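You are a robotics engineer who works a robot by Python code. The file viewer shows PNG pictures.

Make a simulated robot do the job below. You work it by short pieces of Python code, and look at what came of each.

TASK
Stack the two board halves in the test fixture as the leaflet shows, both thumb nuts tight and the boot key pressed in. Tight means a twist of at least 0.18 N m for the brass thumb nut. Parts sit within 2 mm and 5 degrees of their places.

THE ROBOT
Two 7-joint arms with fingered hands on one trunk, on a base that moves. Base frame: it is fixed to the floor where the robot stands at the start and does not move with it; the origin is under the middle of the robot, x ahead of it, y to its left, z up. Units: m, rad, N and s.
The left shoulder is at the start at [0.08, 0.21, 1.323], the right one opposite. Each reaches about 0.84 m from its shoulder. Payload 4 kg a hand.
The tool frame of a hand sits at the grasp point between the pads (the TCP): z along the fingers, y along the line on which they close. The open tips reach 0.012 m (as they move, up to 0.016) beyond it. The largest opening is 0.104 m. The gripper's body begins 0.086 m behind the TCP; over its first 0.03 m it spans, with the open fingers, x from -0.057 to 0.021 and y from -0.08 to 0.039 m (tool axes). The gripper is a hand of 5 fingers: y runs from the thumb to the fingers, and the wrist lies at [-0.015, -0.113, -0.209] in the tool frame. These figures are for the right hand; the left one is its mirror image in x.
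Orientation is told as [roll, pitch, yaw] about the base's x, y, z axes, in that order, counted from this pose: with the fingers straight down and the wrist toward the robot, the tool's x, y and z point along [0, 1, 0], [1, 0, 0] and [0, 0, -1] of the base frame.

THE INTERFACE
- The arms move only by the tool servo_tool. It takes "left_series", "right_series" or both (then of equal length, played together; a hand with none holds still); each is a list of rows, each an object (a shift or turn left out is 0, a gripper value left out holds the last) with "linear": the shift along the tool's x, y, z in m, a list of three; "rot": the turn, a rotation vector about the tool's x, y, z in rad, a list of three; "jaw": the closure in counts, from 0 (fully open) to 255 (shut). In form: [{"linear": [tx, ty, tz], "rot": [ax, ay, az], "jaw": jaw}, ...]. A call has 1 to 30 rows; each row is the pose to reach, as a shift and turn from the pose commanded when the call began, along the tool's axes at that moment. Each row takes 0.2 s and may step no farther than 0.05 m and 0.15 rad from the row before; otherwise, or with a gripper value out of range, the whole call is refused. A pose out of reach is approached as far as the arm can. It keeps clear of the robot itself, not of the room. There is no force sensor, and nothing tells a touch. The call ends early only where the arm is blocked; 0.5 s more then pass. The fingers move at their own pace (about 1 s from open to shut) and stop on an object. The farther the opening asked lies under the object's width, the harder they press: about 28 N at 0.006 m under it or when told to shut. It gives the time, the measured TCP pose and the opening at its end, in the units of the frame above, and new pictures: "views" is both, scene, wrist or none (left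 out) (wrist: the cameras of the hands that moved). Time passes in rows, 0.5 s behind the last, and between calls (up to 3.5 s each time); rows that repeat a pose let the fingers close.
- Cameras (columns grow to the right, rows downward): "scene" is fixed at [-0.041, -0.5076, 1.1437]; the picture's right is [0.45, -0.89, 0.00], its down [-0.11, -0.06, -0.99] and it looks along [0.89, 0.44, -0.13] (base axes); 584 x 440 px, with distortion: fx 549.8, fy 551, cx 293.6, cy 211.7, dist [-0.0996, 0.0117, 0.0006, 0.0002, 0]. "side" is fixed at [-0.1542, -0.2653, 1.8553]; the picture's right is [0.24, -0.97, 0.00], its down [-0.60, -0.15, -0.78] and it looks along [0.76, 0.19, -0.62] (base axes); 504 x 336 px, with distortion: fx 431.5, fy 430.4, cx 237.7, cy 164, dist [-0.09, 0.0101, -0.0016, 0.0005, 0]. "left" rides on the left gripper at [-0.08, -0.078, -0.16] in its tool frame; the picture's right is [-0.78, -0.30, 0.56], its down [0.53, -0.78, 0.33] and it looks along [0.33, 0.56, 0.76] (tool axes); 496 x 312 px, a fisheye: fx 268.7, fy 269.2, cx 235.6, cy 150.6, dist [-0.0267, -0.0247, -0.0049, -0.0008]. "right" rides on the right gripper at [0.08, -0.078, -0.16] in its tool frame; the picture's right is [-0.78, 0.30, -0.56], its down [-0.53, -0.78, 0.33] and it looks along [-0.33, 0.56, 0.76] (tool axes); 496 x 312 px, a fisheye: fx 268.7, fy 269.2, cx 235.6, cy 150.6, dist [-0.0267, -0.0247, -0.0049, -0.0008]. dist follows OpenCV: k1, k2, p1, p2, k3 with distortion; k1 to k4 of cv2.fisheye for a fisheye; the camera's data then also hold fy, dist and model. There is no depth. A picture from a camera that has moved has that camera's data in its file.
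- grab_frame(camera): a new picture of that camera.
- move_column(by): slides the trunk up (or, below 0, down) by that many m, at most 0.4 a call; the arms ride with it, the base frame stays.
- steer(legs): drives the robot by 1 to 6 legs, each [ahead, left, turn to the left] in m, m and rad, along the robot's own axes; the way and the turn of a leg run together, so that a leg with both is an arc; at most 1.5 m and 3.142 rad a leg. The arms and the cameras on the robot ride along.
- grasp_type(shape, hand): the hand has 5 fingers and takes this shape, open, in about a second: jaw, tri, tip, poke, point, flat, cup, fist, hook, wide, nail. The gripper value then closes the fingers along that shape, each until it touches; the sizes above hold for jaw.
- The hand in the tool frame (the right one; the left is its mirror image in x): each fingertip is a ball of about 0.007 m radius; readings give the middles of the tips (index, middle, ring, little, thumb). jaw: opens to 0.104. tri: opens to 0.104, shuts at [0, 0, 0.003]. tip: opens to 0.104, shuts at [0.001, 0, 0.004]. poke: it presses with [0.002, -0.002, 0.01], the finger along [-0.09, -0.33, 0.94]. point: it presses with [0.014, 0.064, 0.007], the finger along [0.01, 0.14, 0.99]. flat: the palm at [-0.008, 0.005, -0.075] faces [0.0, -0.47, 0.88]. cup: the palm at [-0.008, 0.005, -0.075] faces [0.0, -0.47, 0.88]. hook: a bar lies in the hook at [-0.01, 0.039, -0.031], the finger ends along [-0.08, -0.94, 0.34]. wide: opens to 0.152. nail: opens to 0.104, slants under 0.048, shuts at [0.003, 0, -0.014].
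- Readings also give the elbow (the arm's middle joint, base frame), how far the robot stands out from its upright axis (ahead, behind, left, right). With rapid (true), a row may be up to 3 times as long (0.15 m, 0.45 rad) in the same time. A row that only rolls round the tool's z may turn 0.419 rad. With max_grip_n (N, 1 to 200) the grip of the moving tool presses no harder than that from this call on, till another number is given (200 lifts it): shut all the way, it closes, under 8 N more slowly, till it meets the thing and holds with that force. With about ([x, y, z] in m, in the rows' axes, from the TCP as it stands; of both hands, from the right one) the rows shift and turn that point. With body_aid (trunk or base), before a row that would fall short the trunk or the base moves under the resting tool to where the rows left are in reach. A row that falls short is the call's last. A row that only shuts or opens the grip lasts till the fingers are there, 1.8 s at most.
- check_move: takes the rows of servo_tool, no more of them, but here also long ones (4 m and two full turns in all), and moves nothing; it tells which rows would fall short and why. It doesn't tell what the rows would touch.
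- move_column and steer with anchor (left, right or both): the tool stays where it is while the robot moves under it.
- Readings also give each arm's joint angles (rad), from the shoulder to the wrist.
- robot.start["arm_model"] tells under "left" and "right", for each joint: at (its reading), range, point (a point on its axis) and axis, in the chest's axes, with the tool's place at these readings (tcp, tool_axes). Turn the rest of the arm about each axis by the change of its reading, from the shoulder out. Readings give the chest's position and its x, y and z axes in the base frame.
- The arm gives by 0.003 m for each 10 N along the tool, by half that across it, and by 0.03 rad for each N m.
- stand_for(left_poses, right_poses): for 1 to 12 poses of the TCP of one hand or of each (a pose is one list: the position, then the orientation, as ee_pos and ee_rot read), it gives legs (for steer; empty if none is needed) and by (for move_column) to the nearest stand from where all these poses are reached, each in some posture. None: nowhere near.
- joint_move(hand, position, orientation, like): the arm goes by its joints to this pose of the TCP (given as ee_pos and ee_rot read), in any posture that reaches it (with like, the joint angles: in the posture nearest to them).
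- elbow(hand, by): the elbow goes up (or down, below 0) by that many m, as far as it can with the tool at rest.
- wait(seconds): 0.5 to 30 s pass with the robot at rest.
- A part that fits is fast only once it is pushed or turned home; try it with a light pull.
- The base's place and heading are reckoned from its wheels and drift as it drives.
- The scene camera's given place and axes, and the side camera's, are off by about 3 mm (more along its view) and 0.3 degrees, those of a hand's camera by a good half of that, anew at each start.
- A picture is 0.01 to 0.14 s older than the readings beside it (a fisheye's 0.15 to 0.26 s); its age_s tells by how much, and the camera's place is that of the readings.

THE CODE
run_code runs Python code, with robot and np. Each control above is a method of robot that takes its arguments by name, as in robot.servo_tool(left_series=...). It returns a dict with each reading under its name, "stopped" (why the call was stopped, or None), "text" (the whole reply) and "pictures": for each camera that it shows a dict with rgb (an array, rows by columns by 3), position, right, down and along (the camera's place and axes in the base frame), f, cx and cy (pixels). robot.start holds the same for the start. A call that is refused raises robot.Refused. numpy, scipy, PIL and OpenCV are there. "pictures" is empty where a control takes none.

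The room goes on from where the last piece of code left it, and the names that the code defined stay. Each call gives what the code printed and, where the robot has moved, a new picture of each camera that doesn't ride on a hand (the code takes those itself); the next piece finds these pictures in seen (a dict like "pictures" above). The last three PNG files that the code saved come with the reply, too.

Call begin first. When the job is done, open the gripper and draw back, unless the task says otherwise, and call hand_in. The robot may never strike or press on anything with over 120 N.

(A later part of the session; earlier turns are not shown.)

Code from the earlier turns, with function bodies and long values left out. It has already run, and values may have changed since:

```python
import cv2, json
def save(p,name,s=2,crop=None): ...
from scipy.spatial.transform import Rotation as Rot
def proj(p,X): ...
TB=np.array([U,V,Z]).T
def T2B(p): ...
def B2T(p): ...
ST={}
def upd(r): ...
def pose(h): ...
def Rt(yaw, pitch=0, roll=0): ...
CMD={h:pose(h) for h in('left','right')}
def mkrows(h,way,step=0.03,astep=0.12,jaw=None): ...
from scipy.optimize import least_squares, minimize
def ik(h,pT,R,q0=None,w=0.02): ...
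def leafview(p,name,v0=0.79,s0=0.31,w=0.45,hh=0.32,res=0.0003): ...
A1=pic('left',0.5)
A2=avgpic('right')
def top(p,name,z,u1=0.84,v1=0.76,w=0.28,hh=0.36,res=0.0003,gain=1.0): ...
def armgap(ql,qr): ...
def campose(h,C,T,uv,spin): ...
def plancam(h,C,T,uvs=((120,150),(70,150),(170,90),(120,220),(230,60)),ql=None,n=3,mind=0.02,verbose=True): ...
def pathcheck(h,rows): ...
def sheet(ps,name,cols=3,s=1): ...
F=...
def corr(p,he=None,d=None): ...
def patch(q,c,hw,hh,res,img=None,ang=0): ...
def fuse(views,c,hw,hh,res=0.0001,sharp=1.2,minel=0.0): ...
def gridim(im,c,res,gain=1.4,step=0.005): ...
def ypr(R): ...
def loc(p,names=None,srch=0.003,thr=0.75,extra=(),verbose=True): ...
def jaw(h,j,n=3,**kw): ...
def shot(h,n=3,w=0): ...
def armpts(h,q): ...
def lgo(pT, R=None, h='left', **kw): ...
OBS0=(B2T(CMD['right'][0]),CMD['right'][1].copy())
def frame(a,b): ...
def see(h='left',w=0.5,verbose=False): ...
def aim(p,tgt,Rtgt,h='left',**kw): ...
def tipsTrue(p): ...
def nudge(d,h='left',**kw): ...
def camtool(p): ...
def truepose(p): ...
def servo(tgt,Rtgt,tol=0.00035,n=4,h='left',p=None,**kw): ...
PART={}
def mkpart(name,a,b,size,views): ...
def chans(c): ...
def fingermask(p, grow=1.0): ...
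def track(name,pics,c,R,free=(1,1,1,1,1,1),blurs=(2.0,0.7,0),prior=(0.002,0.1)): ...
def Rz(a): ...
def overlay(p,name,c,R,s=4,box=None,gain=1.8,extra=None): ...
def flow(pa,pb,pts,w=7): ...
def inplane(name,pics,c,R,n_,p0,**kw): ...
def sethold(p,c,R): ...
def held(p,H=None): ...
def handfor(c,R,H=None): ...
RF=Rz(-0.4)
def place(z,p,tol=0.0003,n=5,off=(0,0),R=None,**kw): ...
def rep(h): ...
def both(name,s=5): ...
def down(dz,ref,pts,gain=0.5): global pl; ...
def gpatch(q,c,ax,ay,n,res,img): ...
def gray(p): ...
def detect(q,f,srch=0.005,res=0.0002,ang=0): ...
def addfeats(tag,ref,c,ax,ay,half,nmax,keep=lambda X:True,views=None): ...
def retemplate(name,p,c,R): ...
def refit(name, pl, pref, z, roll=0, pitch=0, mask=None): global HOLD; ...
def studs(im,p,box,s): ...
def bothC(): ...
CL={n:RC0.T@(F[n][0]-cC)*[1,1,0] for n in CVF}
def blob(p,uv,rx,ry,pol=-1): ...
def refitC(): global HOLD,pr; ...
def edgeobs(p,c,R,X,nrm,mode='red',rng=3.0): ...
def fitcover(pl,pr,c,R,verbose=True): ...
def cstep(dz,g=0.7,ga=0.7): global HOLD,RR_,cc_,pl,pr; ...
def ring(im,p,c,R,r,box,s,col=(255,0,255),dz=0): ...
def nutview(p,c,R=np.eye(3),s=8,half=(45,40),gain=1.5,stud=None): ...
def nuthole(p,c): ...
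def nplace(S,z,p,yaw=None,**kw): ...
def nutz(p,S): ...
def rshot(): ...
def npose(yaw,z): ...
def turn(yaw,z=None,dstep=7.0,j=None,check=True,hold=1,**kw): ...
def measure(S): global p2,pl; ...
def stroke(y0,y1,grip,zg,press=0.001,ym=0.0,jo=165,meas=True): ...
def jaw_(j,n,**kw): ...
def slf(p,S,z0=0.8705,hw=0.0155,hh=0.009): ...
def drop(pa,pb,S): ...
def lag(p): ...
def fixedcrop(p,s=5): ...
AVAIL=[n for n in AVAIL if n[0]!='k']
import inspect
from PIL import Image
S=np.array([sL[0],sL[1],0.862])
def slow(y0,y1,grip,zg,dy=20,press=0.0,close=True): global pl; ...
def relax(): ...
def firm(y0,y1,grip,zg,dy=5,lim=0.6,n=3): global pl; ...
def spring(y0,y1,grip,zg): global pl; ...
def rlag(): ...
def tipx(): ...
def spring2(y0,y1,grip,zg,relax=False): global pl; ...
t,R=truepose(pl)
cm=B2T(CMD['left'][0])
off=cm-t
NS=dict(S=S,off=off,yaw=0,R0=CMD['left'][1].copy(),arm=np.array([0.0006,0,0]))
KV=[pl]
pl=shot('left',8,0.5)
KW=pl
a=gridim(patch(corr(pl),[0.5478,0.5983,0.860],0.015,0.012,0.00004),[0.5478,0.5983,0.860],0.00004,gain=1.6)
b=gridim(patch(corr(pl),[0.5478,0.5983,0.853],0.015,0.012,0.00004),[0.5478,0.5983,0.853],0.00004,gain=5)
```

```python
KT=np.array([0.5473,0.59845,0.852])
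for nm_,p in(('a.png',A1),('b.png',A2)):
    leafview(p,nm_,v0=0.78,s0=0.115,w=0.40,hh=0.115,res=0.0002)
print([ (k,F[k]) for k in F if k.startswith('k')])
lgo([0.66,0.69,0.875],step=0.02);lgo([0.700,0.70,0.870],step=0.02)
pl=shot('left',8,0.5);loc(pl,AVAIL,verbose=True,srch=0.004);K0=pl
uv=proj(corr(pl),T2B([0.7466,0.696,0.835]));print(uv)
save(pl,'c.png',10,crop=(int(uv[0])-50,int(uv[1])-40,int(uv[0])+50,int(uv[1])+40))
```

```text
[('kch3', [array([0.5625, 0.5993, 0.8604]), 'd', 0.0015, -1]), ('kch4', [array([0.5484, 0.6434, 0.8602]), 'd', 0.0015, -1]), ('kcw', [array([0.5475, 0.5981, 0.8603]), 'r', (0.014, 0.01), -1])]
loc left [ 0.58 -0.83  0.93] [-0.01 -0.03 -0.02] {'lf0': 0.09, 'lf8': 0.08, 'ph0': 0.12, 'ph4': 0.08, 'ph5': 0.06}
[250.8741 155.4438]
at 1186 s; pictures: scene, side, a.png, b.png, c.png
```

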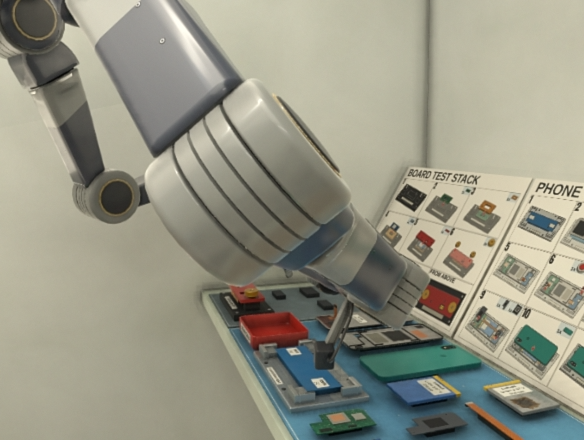

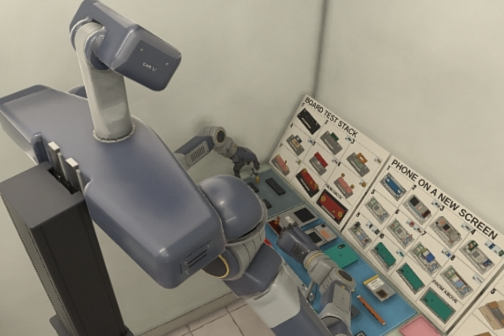

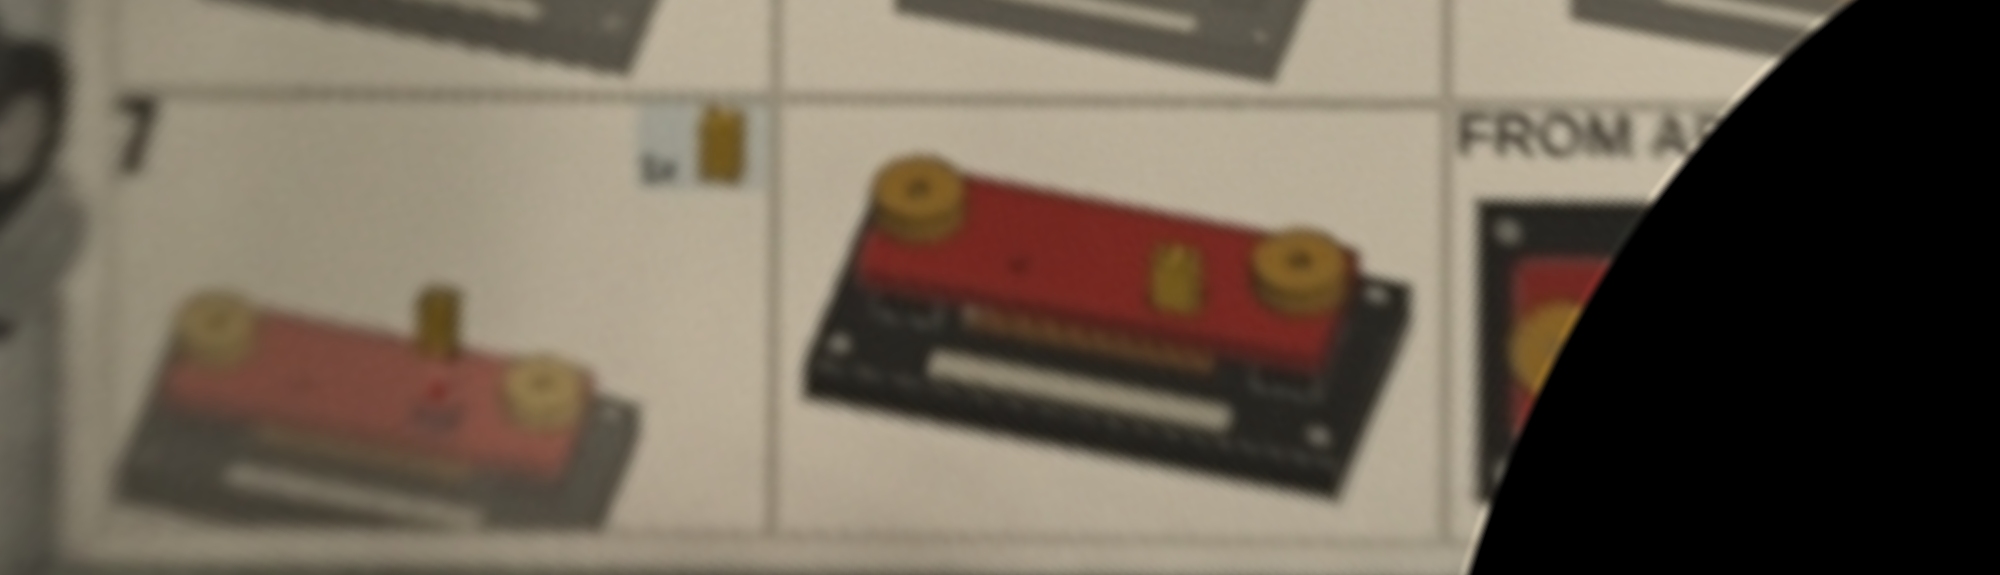

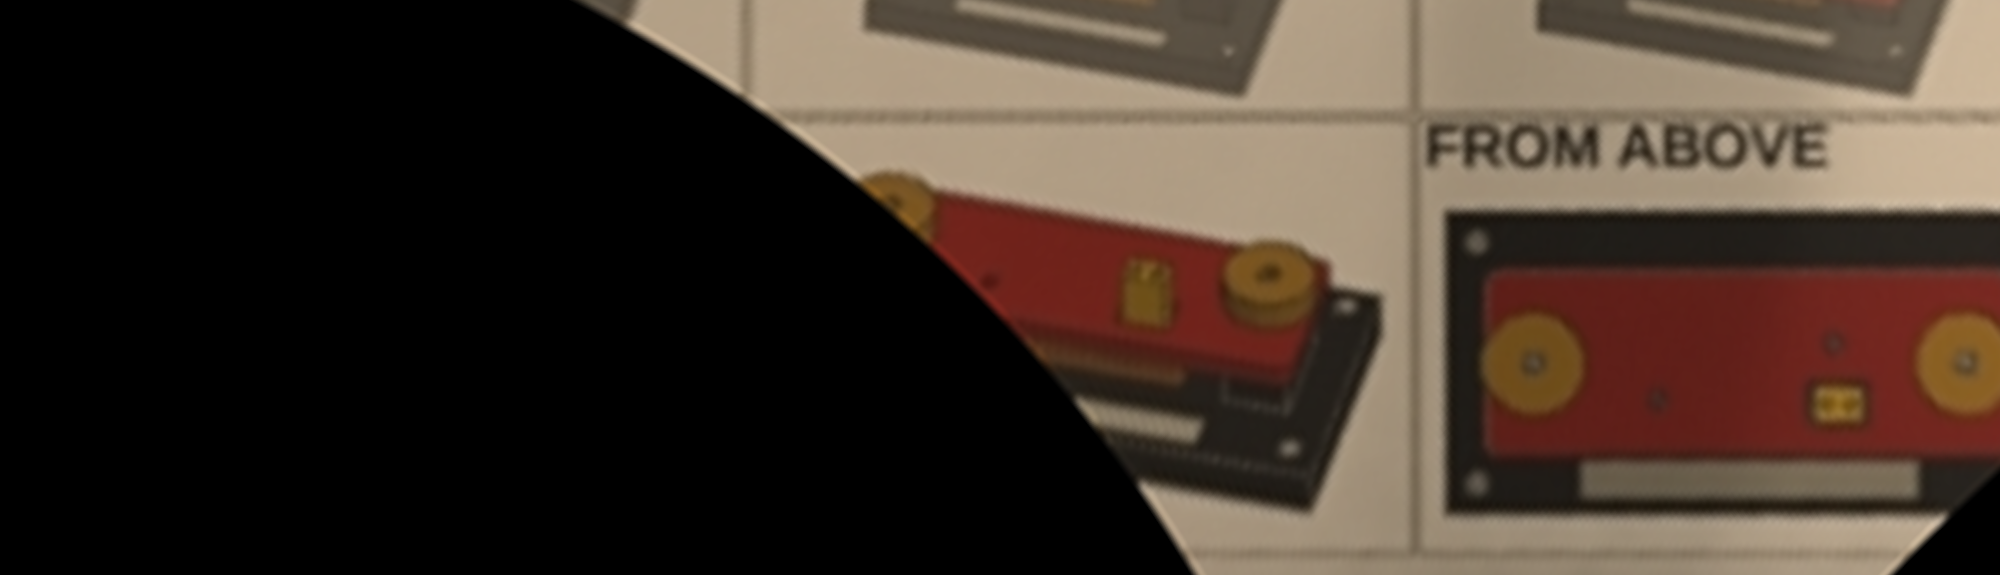

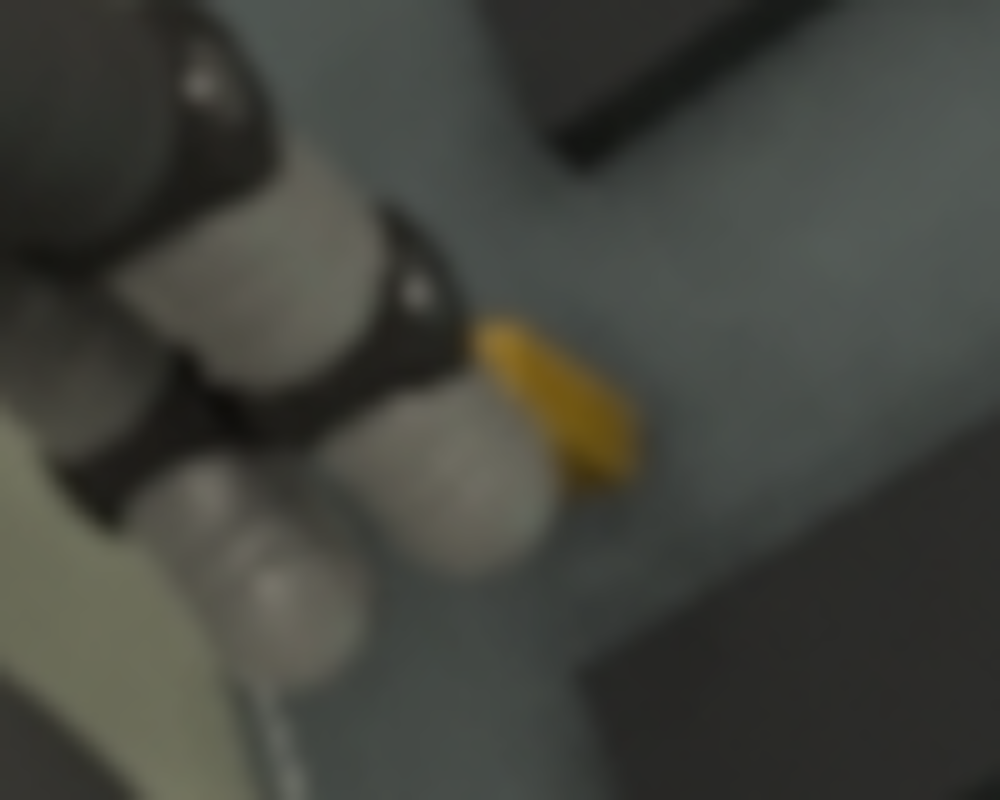

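```python
lgo([0.70,0.64,0.91],Rt(0,0),step=0.02)
upd(robot.grasp_type(shape='tip',hand='left'))
jaw('left',190,5,max_grip_n=5)
key0=np.array([0.7466,0.696,0.844])
for rl in(10,15,20):
    rows=mkrows('left',[(T2B([0.73,0.67,0.89]),Rt(-15,0,rl)),(T2B(key0+[0,0,0.04]),Rt(-23,0,rl)),(T2B(key0),Rt(-23,0,rl))],0.02,0.1)
    g,ga,ag,em,q=pathcheck('left',rows);print(rl,g.round(3),ga.round(3),round(ag,3),round(em,4),np.round(q,2))
print(B2T(pose('left')[0]),B2T(CMD['left'][0]))
```

```text
left jaw 190 gap 0.0245 [[-0.0001, 0.0199, 0.0043], [0.008, -0.0049, -0.0467], [0.0246, -0.007, -0.055], [0.0362, -0.0084, -0.0619], [-0.0005, -0.0206, 0.0024]]
10 [ 0.014 -0.002 -0.033] [ 0.239 -0.001  0.125] 0.194 0.0001 [ 0.22  0.75 -0.16  0.64  0.56 -0.84 -1.05]
15 [ 0.016 -0.002 -0.035] [0.244 0.016 0.12 ] 0.19 0.0001 [ 0.21  0.69 -0.2   0.72  0.5  -0.79 -1.01]
20 [ 0.019 -0.001 -0.037] [0.248 0.033 0.109] 0.182 0.0001 [ 0.21  0.64 -0.24  0.79  0.42 -0.74 -0.96]
[0.6982 0.6402 0.9095] [0.7  0.64 0.91]
at 1191 s; pictures: scene, side
```

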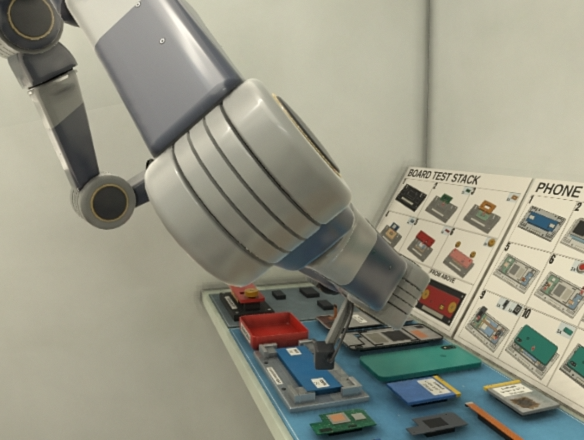

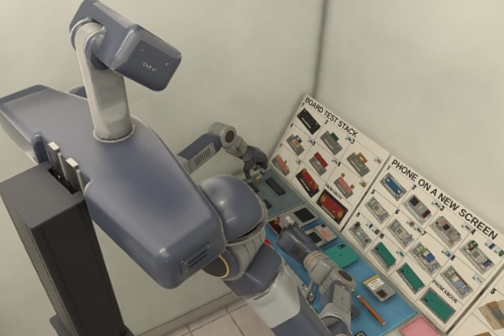

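```python
RK=Rt(-23,0,17)
lgo([0.745,0.675,0.885],Rt(-15,0,17),m=-0.005)
pl=shot('left',8,0.5);loc(pl,AVAIL,verbose=True,srch=0.004);K1=pl
lgo(key0+[0,0,0.032],RK,m=-0.005,step=0.01)
pl=shot('left',8,0.5);loc(pl,AVAIL,verbose=True,srch=0.004);K2=pl
def keyview(p,c,R,dims=(0.008,0.0115,0.021),s=10,half=(36,30),gain=1.6,draw=True):
    q=corr(p);uv=proj(q,T2B(c+R@[0,0,-dims[2]/2]));box=np.array([max(0,int(uv[0]-half[0])),max(0,int(uv[1]-half[1]))]);box=np.r_[box,box+2*np.array(half)]
    im=cv2.resize(p['rgbf'][box[1]:box[3],box[0]:box[2]].astype(np.float32),None,fx=s,fy=s,interpolation=cv2.INTER_CUBIC);im=np.clip(im*gain,0,255).astype(np.uint8)
    if draw:
        V=np.array([[a*dims[0]/2,b*dims[1]/2,-k*dims[2]] for k in(0,1) for a,b in((1,1),(1,-1),(-1,-1),(-1,1))]);P=np.int32(((proj(q,T2B(c+V@R.T))-box[:2]+.5)*s-.5)*16)
        for i,j in[(0,1),(1,2),(2,3),(3,0),(4,5),(5,6),(6,7),(7,4),(0,4),(1,5),(2,6),(3,7)]: cv2.line(im,tuple(map(int,P[i])),tuple(map(int,P[j])),(255,0,255),1,cv2.LINE_AA,4)
    return im
sheet([keyview(p,key0,Rz(-23),draw=d) for d in(False,True) for p in(K1,K2)],'a.png',2,1)
save(pl,'b.png',2)
```

```text
loc left [ 0.2  -0.22 -0.28] [-0.01  0.01  0.03] {'lf0': 0.11, 'lf3': 0.02, 'lf4': 0.05, 'lf5': 0.11, 'lf6': 0.04, 'lf7': 0.01, 'lf8': 0.14, 'lf9': 0.04, 'lf11': 0.15, 'ph0': 0.02, 'ph4': 0.05}
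loc left [-0.64 -0.46  0.21] [-0.04 -0.01  0.01] {'lf0': 0.16, 'lf3': 0.17, 'lf4': 0.09, 'lf5': 0.13, 'lf6': 0.04, 'lf7': 0.02, 'lf8': 0.2, 'lf9': 0.06, 'lf11': 0.11}
at 1194 s; pictures: scene, side, a.png, b.png
```

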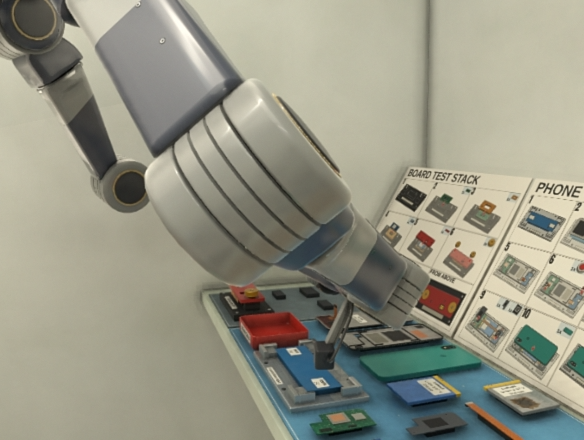

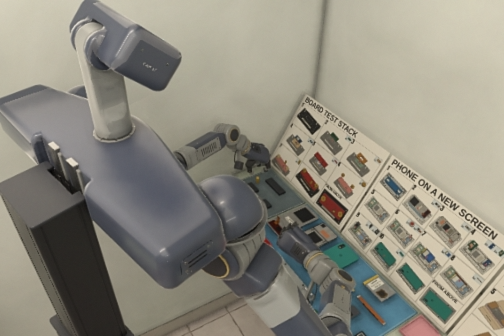

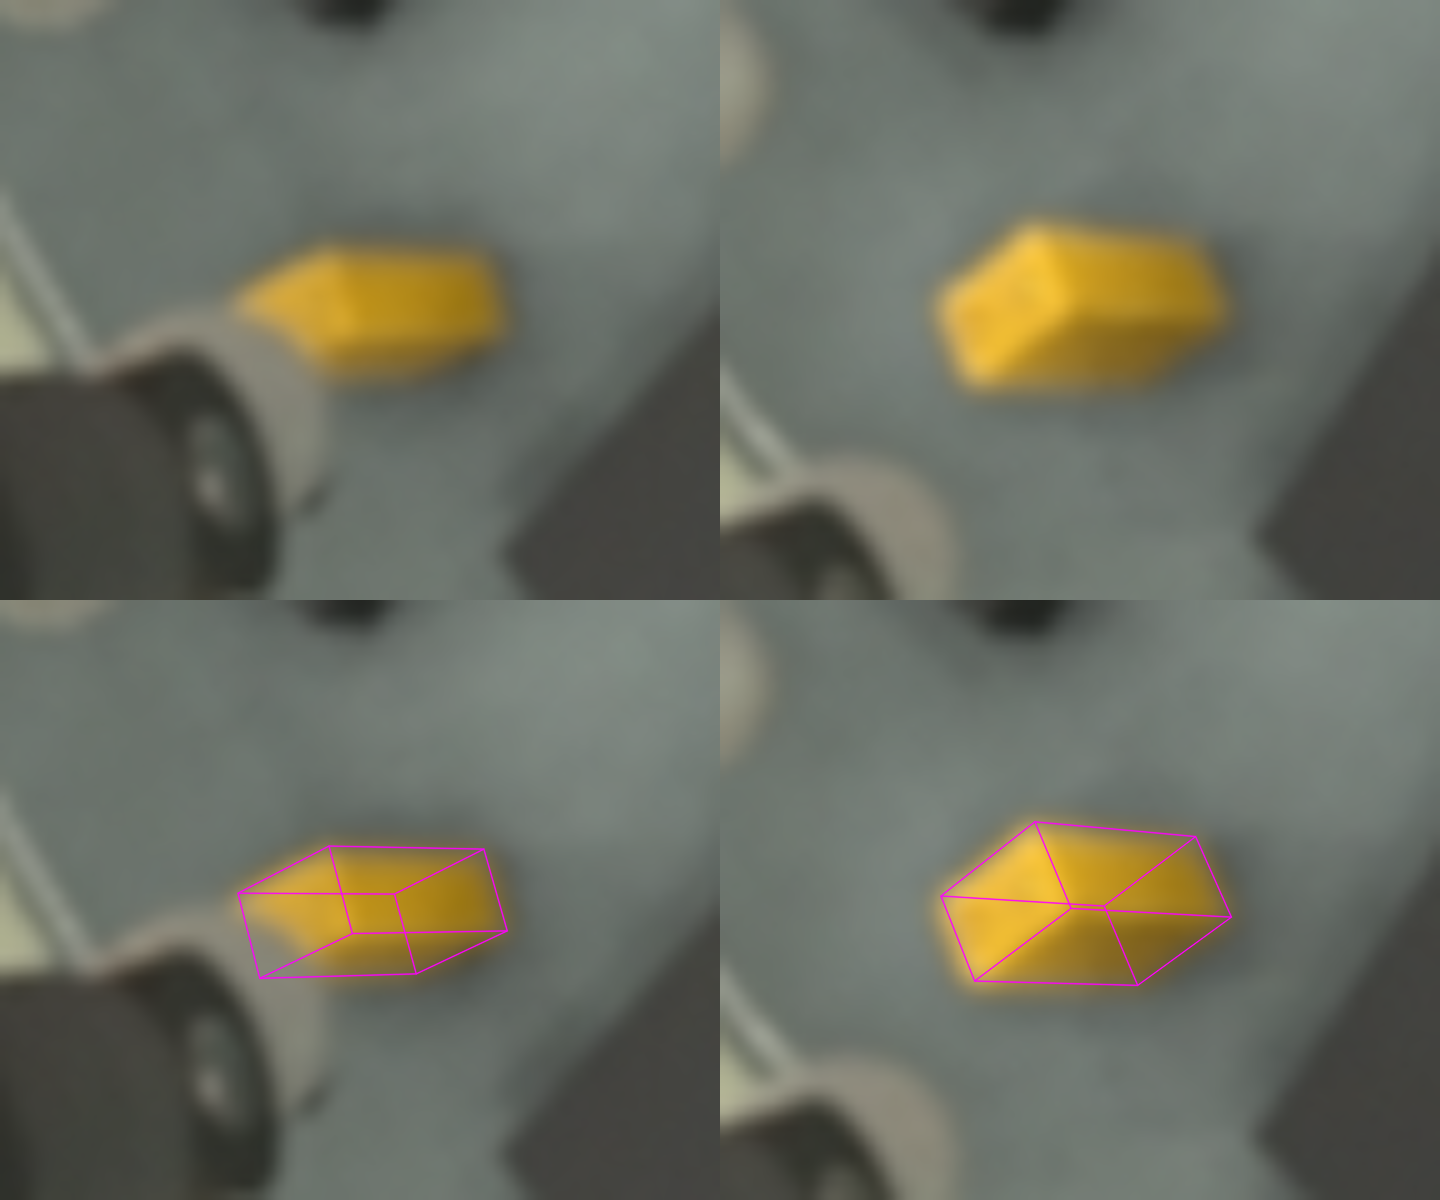

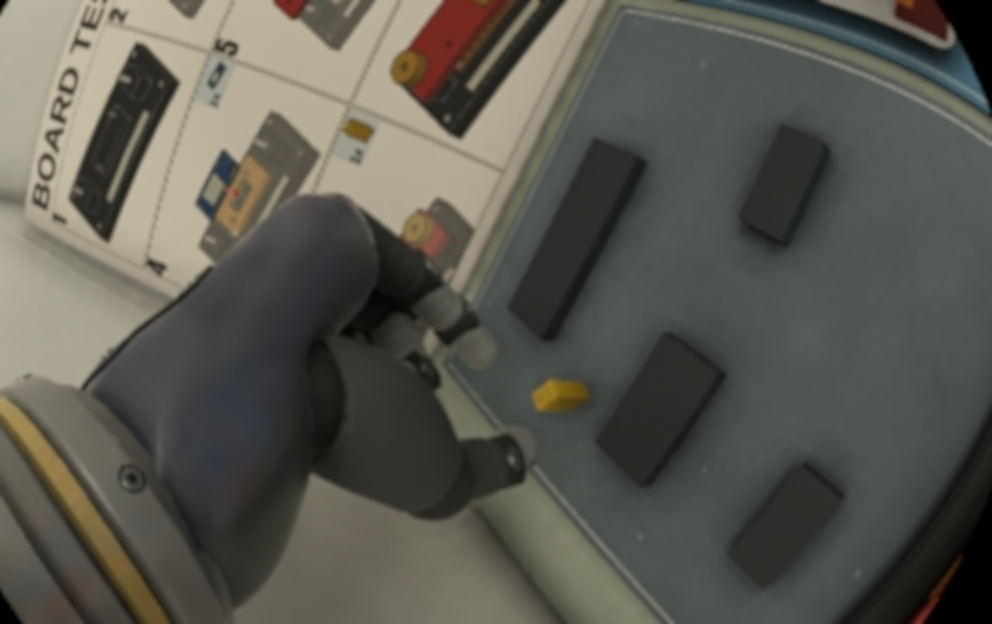

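```python
def keyfit(pics,c,R,dims,free=(1,1,1,1,1,1,0,0,0),excl=None,verbose=True,prior=None,zmin=None):
    D=[];c=np.array(c,float);dims=np.array(dims,float);free=np.array(free,bool);ss=6
    for p in pics:
        q=corr(p);uv=proj(q,T2B(c+R@[0,0,-dims[2]/2]));b=np.array([int(uv[0])-28,int(uv[1])-28]);g=p['rgbf'][b[1]:b[1]+56,b[0]:b[0]+56].astype(float)
        Y=g[...,1]-g[...,2]*p.get('kb',1.0);ok=np.ones((56,56),bool)
        if 'kmask' in p: ok&=p['kmask'][b[1]:b[1]+56,b[0]:b[0]+56]>0.5
        D.append([q,b,Y,ok,None,p])
    FA=[(0,1,2,3),(0,4,5,1),(1,5,6,2),(2,6,7,3),(3,7,4,0),(7,6,5,4)];NR=np.array([[0,0,1],[1,0,0],[0,-1,0],[-1,0,0],[0,1,0],[0,0,-1]])
    X,Yg=np.meshgrid(np.arange(56*2)/2-0.25,np.arange(56*2)/2-0.25)
    def faces(q,b,c,R,dm):
        V=c+np.array([[a*dm[0]/2,b_*dm[1]/2,-k*dm[2]] for k in(0,1) for a,b_ in((1,1),(1,-1),(-1,-1),(-1,1))])@R.T;P=proj(q,T2B(V))-b;cam=B2T(q['position']);out=[]
        for f,n in zip(FA,NR):
            if (cam-V[f[0]])@(R@n)<=0: continue
            Q=P[list(f)];sg=np.sign(np.cross(Q[1]-Q[0],Q[2]-Q[1]));m=np.ones_like(X)
            for i in range(4):
                e=Q[(i+1)%4]-Q[i];d=sg*(e[0]*(Yg-Q[i][1])-e[1]*(X-Q[i][0]))/np.linalg.norm(e);m=m*np.clip(d*2+.5,0,1)
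            out.append(cv2.GaussianBlur(m,(0,0),1.9).reshape(56,2,56,2).mean((1,3)))
        ax=P[4:].mean(0)-P[:4].mean(0);t=((X[::2,::2]-P[:4].mean(0)[0])*ax[0]+(Yg[::2,::2]-P[:4].mean(0)[1])*ax[1])/(ax@ax)
        return out,t
    def ps(x):
        y=np.zeros(9);y[free]=x;return c+y[:3],Rot.from_rotvec(y[3:6]*50).as_matrix()@R,dims+y[6:]
    for d in D:
        m=sum(faces(d[0],d[1],c,R,dims)[0]);d[4]=d[3]&(cv2.dilate((m>.3).astype(np.uint8),np.ones((9,9),np.uint8))>0)
    def f(x):
        cc,RR,dm=ps(x);out=[]
        for q,b,Y,ok,w,p in D:
            fs,t=faces(q,b,cc,RR,dm);m=sum(fs);A=np.stack([a[w] for a in fs]+[(m*t)[w],(1-m)[w]],1)
            out.append(Y[w]-A@np.linalg.lstsq(A,Y[w],rcond=None)[0])
        return np.concatenate(out)
    s=least_squares(f,np.zeros(free.sum()),x_scale=1e-3,loss='soft_l1',f_scale=3.0,jac=lambda x:np.array([(f(x+e*5e-5)-f(x-e*5e-5))/1e-4 for e in np.eye(len(x))]).T,max_nfev=25)
    cc,RR,dm=ps(s.x)
    if verbose: print('  key top',(cc*1000).round(2),'bottom',((cc+RR@[0,0,-dm[2]])*1000).round(2),'rpy',Rot.from_matrix(RR).as_euler('xyz',degrees=True).round(2),'dims',(dm*1000).round(2),'rms',s.fun.std().round(2))
    return cc,RR,dm
def kmask(p,pl_=None,r=0.0095):
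    pl_=p if pl_ is None else pl_
    q=corr(p);m=np.ones(p['rgb'].shape[:2],np.uint8);T=pl_['tipsT'] if 'tipsT' in pl_ else tipsTrue(pl_);pl_['tipsT']=T
    for t in T[[0,4]]:
        uv=proj(q,T2B(t));cv2.circle(m,(int(uv[0]*16),int(uv[1]*16)),int(16*269*r/np.linalg.norm(T2B(t)-q['position'])),0,-1,8,4)
    p['kmask']=m;return m
kmask(K2)
cK,RKey,dK=keyfit([K2,KW,KV[0]][:1]+[KW],key0,Rz(-23),(0.008,0.0115,0.021),free=(1,1,1,0,0,1,1,1,1)) if False else keyfit([K2],key0,Rz(-23),(0.008,0.0115,0.021),free=(1,1,0,0,0,1,1,1,1))
keyfit([K2],cK,RKey,dK)
im=patch(corr(K2),cK,0.009,0.007,0.00003,ang=np.radians(-23));g=im[...,1]
g=np.clip((g-np.percentile(g,99)*0.75)/(np.percentile(g,99)*0.25)*255,0,255).astype(np.uint8)
sheet([np.dstack([g]*3),keyview(K2,cK,RKey,dK)],'a.png',2,1)
```

```text
  key top [746.61 696.54 844.  ] bottom [746.61 696.54 822.38] rpy [  0.     0.   -23.73] dims [ 7.89 10.83 21.62] rms 3.9
  key top [747.99 697.62 842.33] bottom [747.68 696.95 820.72] rpy [ -1.96   0.04 -23.8 ] dims [ 7.89 10.83 21.62] rms 3.86
at 1194 s; pictures: a.png
```

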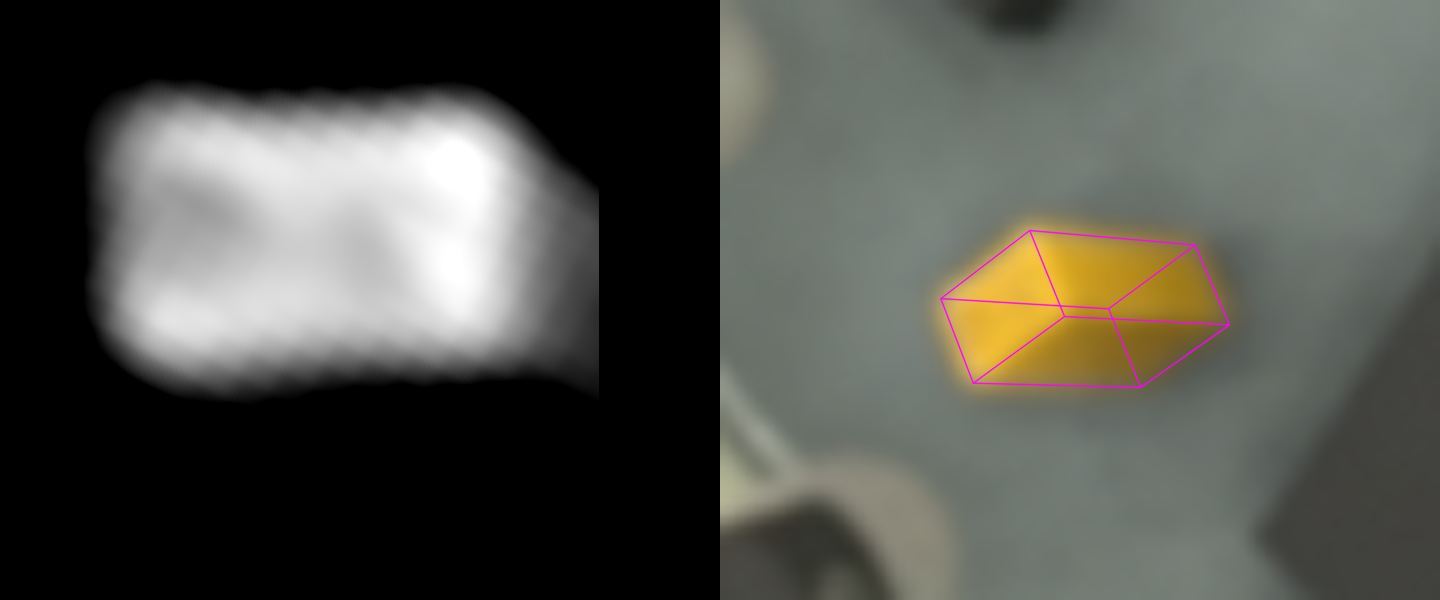

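```python
cK=np.array([0.7466,0.6963,0.844]);RKey=Rz(-23.5);dK=np.array([0.008,0.011,0.0213])
RK=Rt(-23.5,-2,17)
def tcpfor(ball,R): return ball-(TB.T@R)@np.array([-0.0002,-0.0003,0.0035])
ims=[]
for h_ in(0.016,0.006):
    aim(pl,tcpfor(cK+[0,0,h_],RK),RK,m=-0.006,step=0.005);pl=see();print(tipsTrue(pl)[[0,4]].round(4));ims.append(keyview(pl,cK,RKey,dK,s=6,half=(55,50)))
pl=servo(tcpfor(cK+[0,0,-0.004],RK),RK,p=pl,m=-0.006,n=3,tol=0.0005)
T=tipsTrue(pl)[[0,4]];print(((T-cK)@RKey*1000).round(1));ims.append(keyview(pl,cK,RKey,dK,s=6,half=(55,50)))
sheet(ims,'a.png',3,1)
```

```text
seen left [745.82 694.29 863.28] [-23.7  -2.1  17.1] cmd-true [1.99 1.01 1.11]
[[0.7646 0.6873 0.8599]
 [0.7271 0.7027 0.8601]]
  seen left [745.98 695.32 852.98] [-23.7  -2.1  17. ] cmd-true [2.45 1.15 1.55]
[[0.7648 0.6883 0.8496]
 [0.7273 0.7038 0.8498]]
  seen left [747.42 696.3  843.84] [-23.3  -1.8  17. ] cmd-true [1.46 0.32 1.12]
  seen left [746.85 695.04 843.33] [-23.3  -1.7  17. ] cmd-true [1.05 0.75 1.2 ]
[[ 20.7   0.2  -4.2]
 [-19.8  -0.9  -3.7]]
at 1199 s; pictures: scene, side, a.png
```

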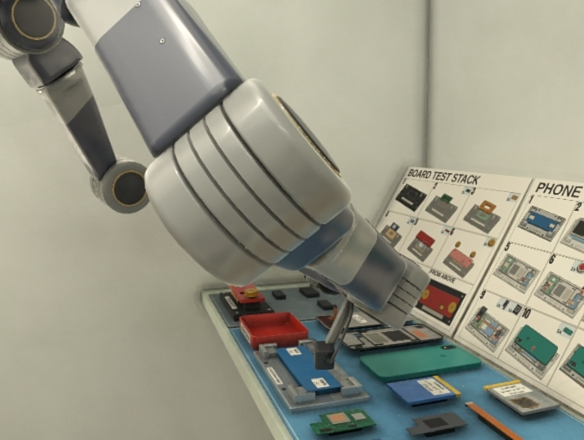

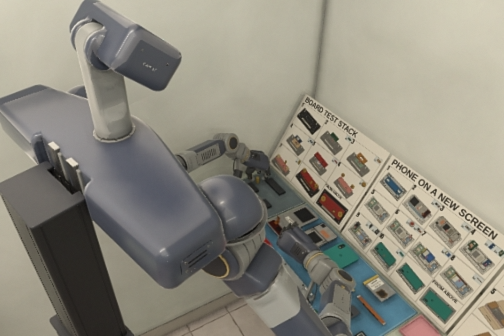

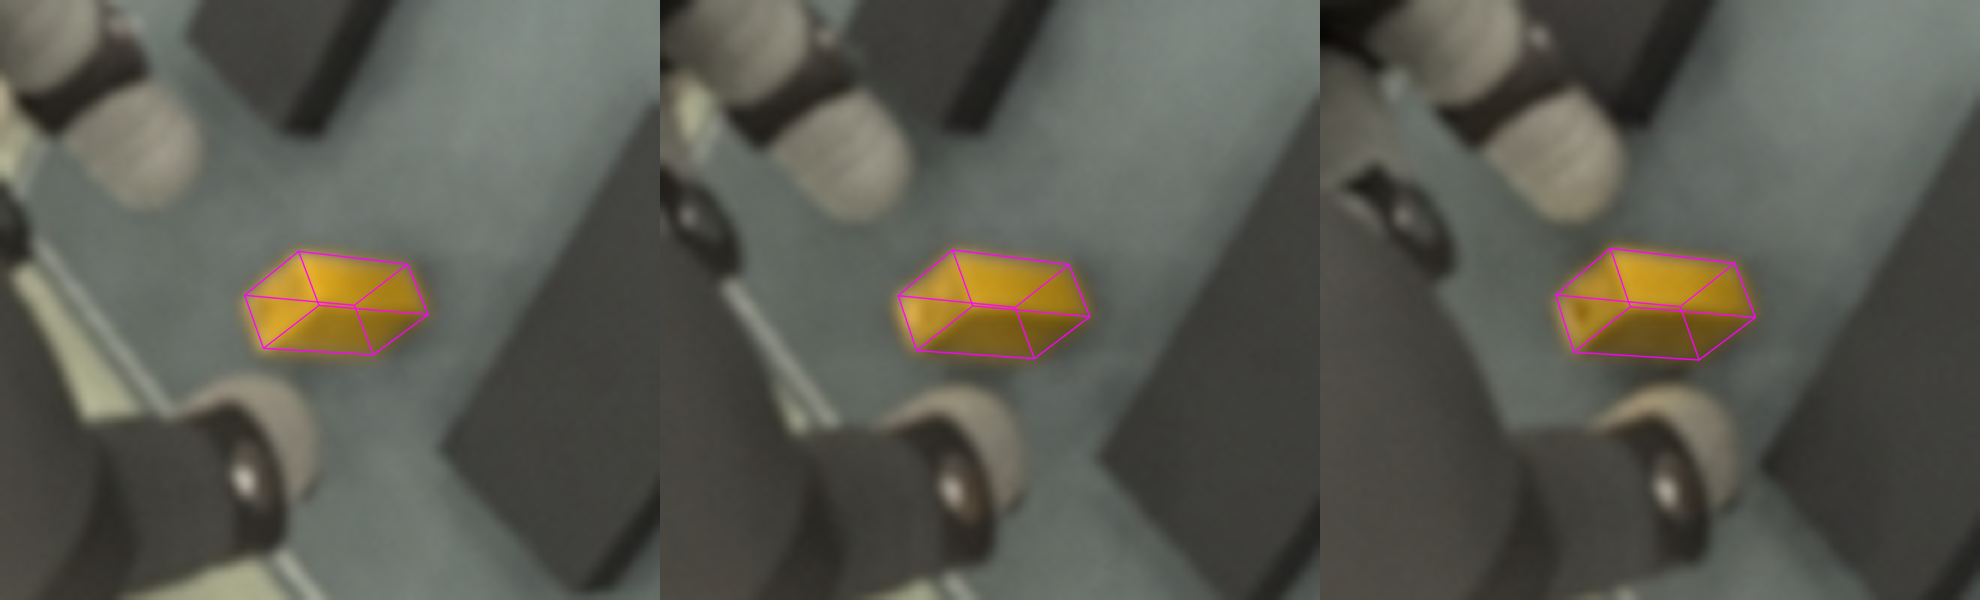

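```python
ims=[]
jaw('left',216,3);pl=see();T=tipsTrue(pl)[[0,4]];e=(T-cK)@RKey;print((e*1000).round(1));ims.append(keyview(pl,cK,RKey,dK,s=8,half=(45,40)))
m_=e.mean(0)
if abs(m_[0])>0.0008 or abs(m_[1])>0.001:
    nudge(-(RKey@[m_[0],m_[1],0])*1000,m=-0.006,step=0.002);pl=see();T=tipsTrue(pl)[[0,4]];e=(T-cK)@RKey;print((e*1000).round(1))
KA=pl
jaw('left',255,2,max_grip_n=6);pl=shot('left',6,0.5);loc(pl,AVAIL,verbose=False,srch=0.004);KB=pl
T=tipsTrue(pl)[[0,4]];e=(T-cK)@RKey;print((e*1000).round(1));ims.append(keyview(pl,cK,RKey,dK,s=8,half=(45,40)))
sheet(ims,'a.png',2,1)
```

```text
left jaw 216 gap 0.0151 [[-0.0001, 0.0151, 0.0046], [0.0093, -0.0042, -0.0471], [0.0255, -0.0074, -0.0566], [0.0365, -0.0081, -0.0622], [-0.0002, -0.0161, 0.0033]]
  seen left [746.91 695.09 843.39] [-23.3  -1.7  17. ] cmd-true [0.99 0.7  1.15]
[[ 16.    0.3  -4.6]
 [-15.2  -0.3  -4.3]]
left jaw 255 gap 0.0049 [[-0.001, 0.0089, 0.0038], [0.0089, -0.0028, -0.0544], [0.0247, -0.0082, -0.0612], [0.0354, -0.0076, -0.0671], [0.0002, -0.0092, 0.0028]]
[[ 8.8 -1.4 -4.7]
 [-9.3 -0.6 -3.9]]
at 1203 s; pictures: scene, side, a.png
```

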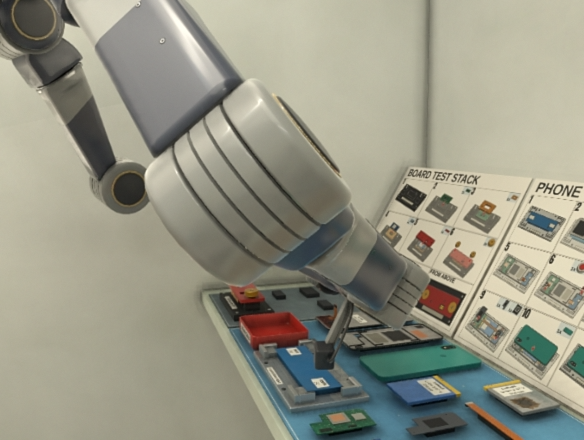

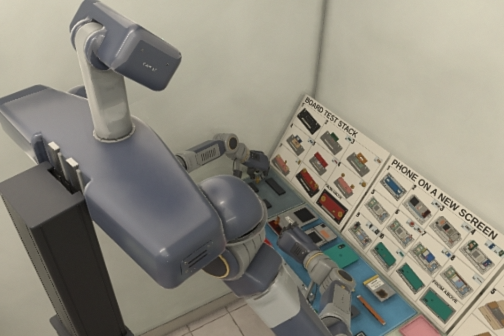

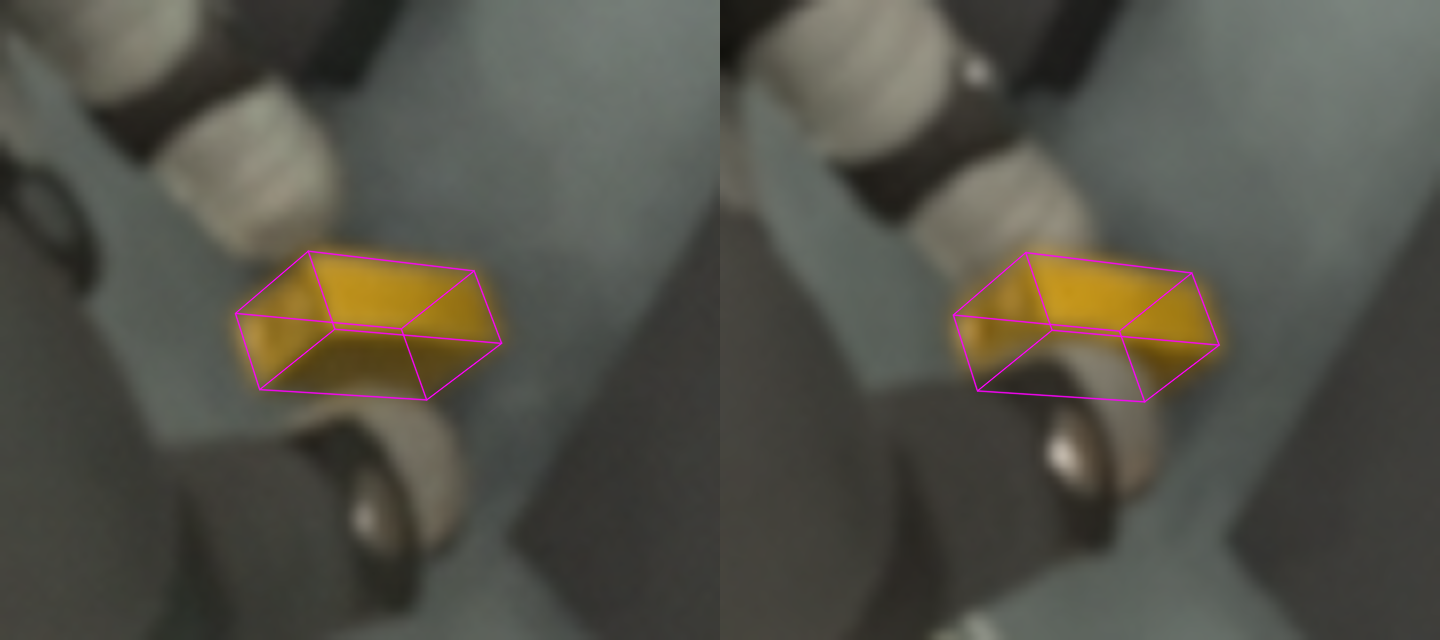

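```python
HOLD=sethold(pl,cK,RKey);print(HOLD)
nudge([0,0,10],step=0.004,m=-0.006);nudge([0,0,50],step=0.012,m=-0.006)
pl=see();c,Rk=held(pl);print(ST['left_finger_gap']);ims=[keyview(pl,c,Rk,dK,s=8,half=(45,40))]
tg,Rg=handfor(np.array([KT[0],KT[1],0.900]),RF)
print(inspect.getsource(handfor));print(tg,ypr(Rg))
lgo(tg+[0.002,0.001,0.001],Rg,via=[([0.70,0.65,0.91],Rt(-10,-2,17))],m=-0.006,step=0.025)
pl=see();c,Rk=held(pl);ims.append(keyview(pl,c,Rk,dK,s=8,half=(45,40)));print(c,ST['left_finger_gap'])
sheet(ims,'a.png',2,1);save(pl,'b.png',2)
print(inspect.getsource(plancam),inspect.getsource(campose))
print(B2T(T2B(OBS0[0])+OBS0[1]@np.array([0.08,-0.078,-0.16])))
```

```text
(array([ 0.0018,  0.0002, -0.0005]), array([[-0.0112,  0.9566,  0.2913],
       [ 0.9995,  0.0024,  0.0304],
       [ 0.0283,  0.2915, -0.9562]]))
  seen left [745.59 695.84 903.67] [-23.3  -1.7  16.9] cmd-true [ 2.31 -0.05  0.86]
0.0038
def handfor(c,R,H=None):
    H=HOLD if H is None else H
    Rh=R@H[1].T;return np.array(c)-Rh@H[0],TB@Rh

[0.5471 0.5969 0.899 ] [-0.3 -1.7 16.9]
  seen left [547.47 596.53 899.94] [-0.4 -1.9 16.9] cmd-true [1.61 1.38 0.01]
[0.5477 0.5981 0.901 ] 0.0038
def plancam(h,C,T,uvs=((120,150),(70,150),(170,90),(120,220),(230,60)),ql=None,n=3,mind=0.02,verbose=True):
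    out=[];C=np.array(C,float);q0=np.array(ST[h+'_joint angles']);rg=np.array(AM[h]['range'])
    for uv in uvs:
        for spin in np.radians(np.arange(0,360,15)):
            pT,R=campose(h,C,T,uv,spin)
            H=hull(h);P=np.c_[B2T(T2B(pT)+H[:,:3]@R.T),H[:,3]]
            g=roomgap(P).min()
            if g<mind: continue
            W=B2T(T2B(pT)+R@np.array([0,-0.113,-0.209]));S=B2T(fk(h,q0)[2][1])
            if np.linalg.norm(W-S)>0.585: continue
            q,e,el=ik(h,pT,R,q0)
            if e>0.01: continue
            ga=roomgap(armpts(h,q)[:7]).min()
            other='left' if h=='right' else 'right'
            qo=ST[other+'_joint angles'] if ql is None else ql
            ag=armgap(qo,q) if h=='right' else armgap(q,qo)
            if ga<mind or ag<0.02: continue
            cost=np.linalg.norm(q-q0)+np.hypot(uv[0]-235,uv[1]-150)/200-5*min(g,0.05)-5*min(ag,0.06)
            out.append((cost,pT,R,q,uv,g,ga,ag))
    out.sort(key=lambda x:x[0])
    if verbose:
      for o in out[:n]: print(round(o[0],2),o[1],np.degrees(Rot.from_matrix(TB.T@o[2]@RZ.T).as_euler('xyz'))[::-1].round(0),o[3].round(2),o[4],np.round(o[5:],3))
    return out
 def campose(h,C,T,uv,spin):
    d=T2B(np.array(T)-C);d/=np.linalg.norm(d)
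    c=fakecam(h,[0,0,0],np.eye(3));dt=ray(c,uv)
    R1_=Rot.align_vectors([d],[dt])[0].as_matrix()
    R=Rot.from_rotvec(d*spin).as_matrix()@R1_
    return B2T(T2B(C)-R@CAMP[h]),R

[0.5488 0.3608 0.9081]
at 1209 s; pictures: scene, side, a.png, b.png
```

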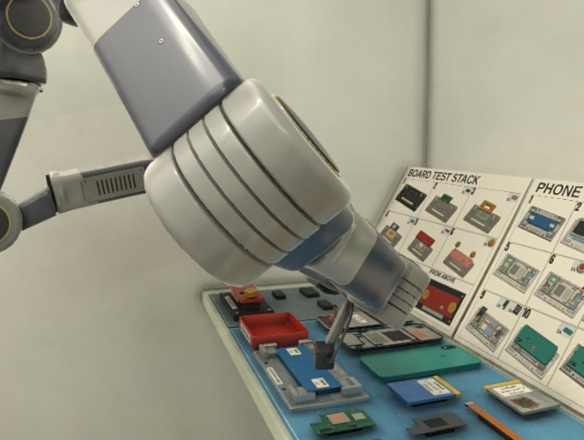

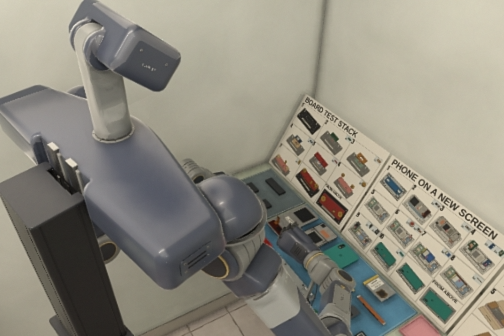

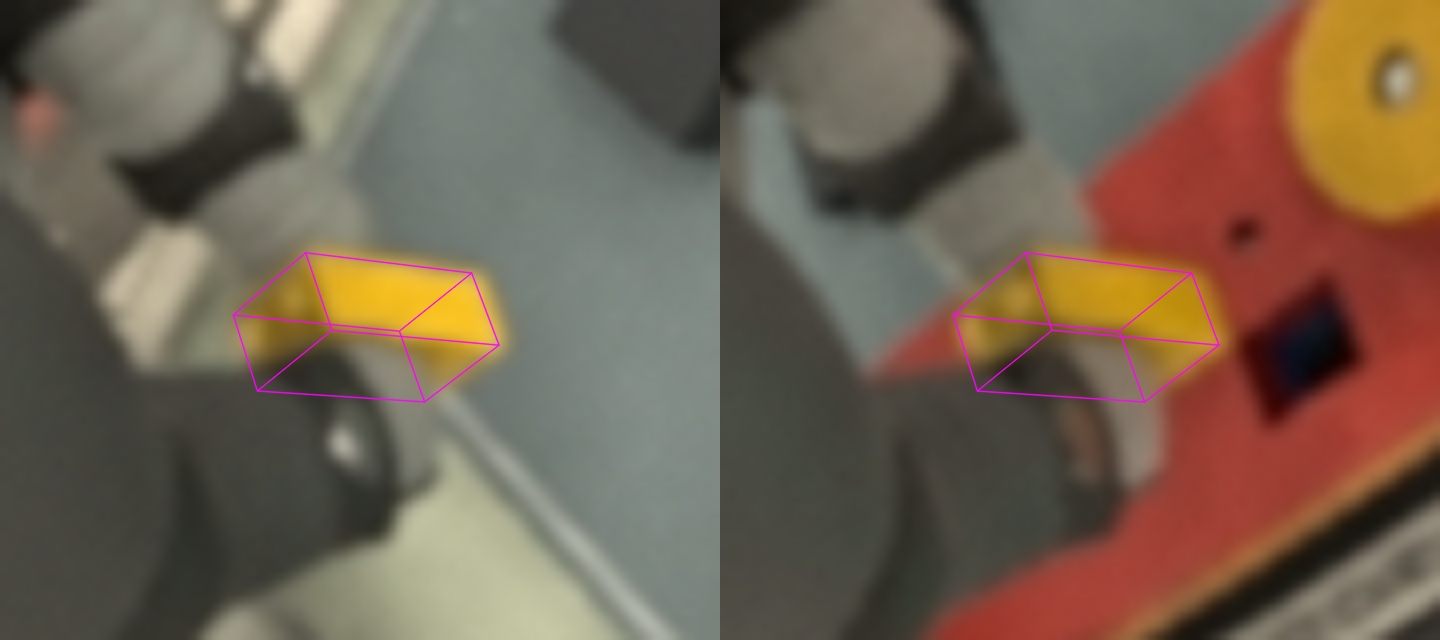

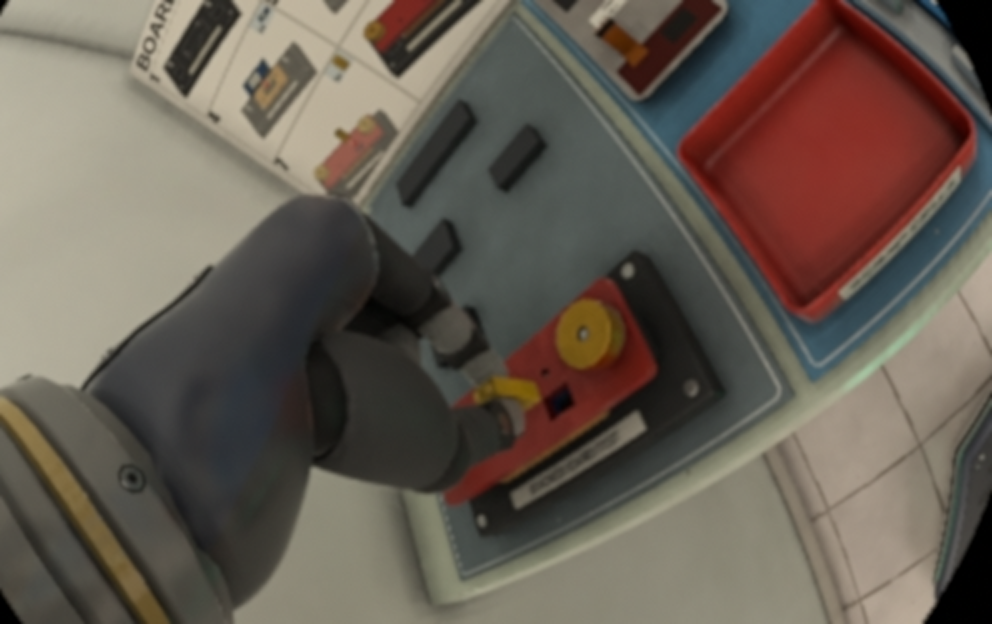

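```python
best=None
qlow=ik('left',B2T(CMD['left'][0])-[0,0,0.03],CMD['left'][1],np.array(ST['left_joint angles']))[0]
for dv in(-0.03,-0.05,-0.07,-0.09,-0.11):
    pT=OBS0[0]+[-0.065,dv,0.0]
    rows=mkrows('right',[(T2B(pT),OBS0[1])],0.03,0.1);g,ga,ag,em,q=pathcheck('right',rows);ag2=armgap(qlow,q)
    print(dv,g.round(3),ga.round(3),round(ag,3),round(ag2,3),round(em,4))
    if best is None and min(ag,ag2)>0.02: best=pT
print(best)
```

```text
-0.03 [0.221 0.252 0.016] [0.248 0.448 0.073] 0.014 0.003 0.0
-0.05 [0.221 0.272 0.016] [0.248 0.468 0.073] 0.02 0.006 0.0
-0.07 [0.223 0.292 0.016] [0.25  0.488 0.073] 0.027 0.014 0.0
-0.09 [0.226 0.312 0.016] [0.253 0.508 0.073] 0.037 0.026 0.0
-0.11 [0.226 0.332 0.016] [0.253 0.528 0.073] 0.049 0.04 0.0
[0.5626 0.4448 0.9483]
at 1209 s; pictures: none, as the robot has not moved
```

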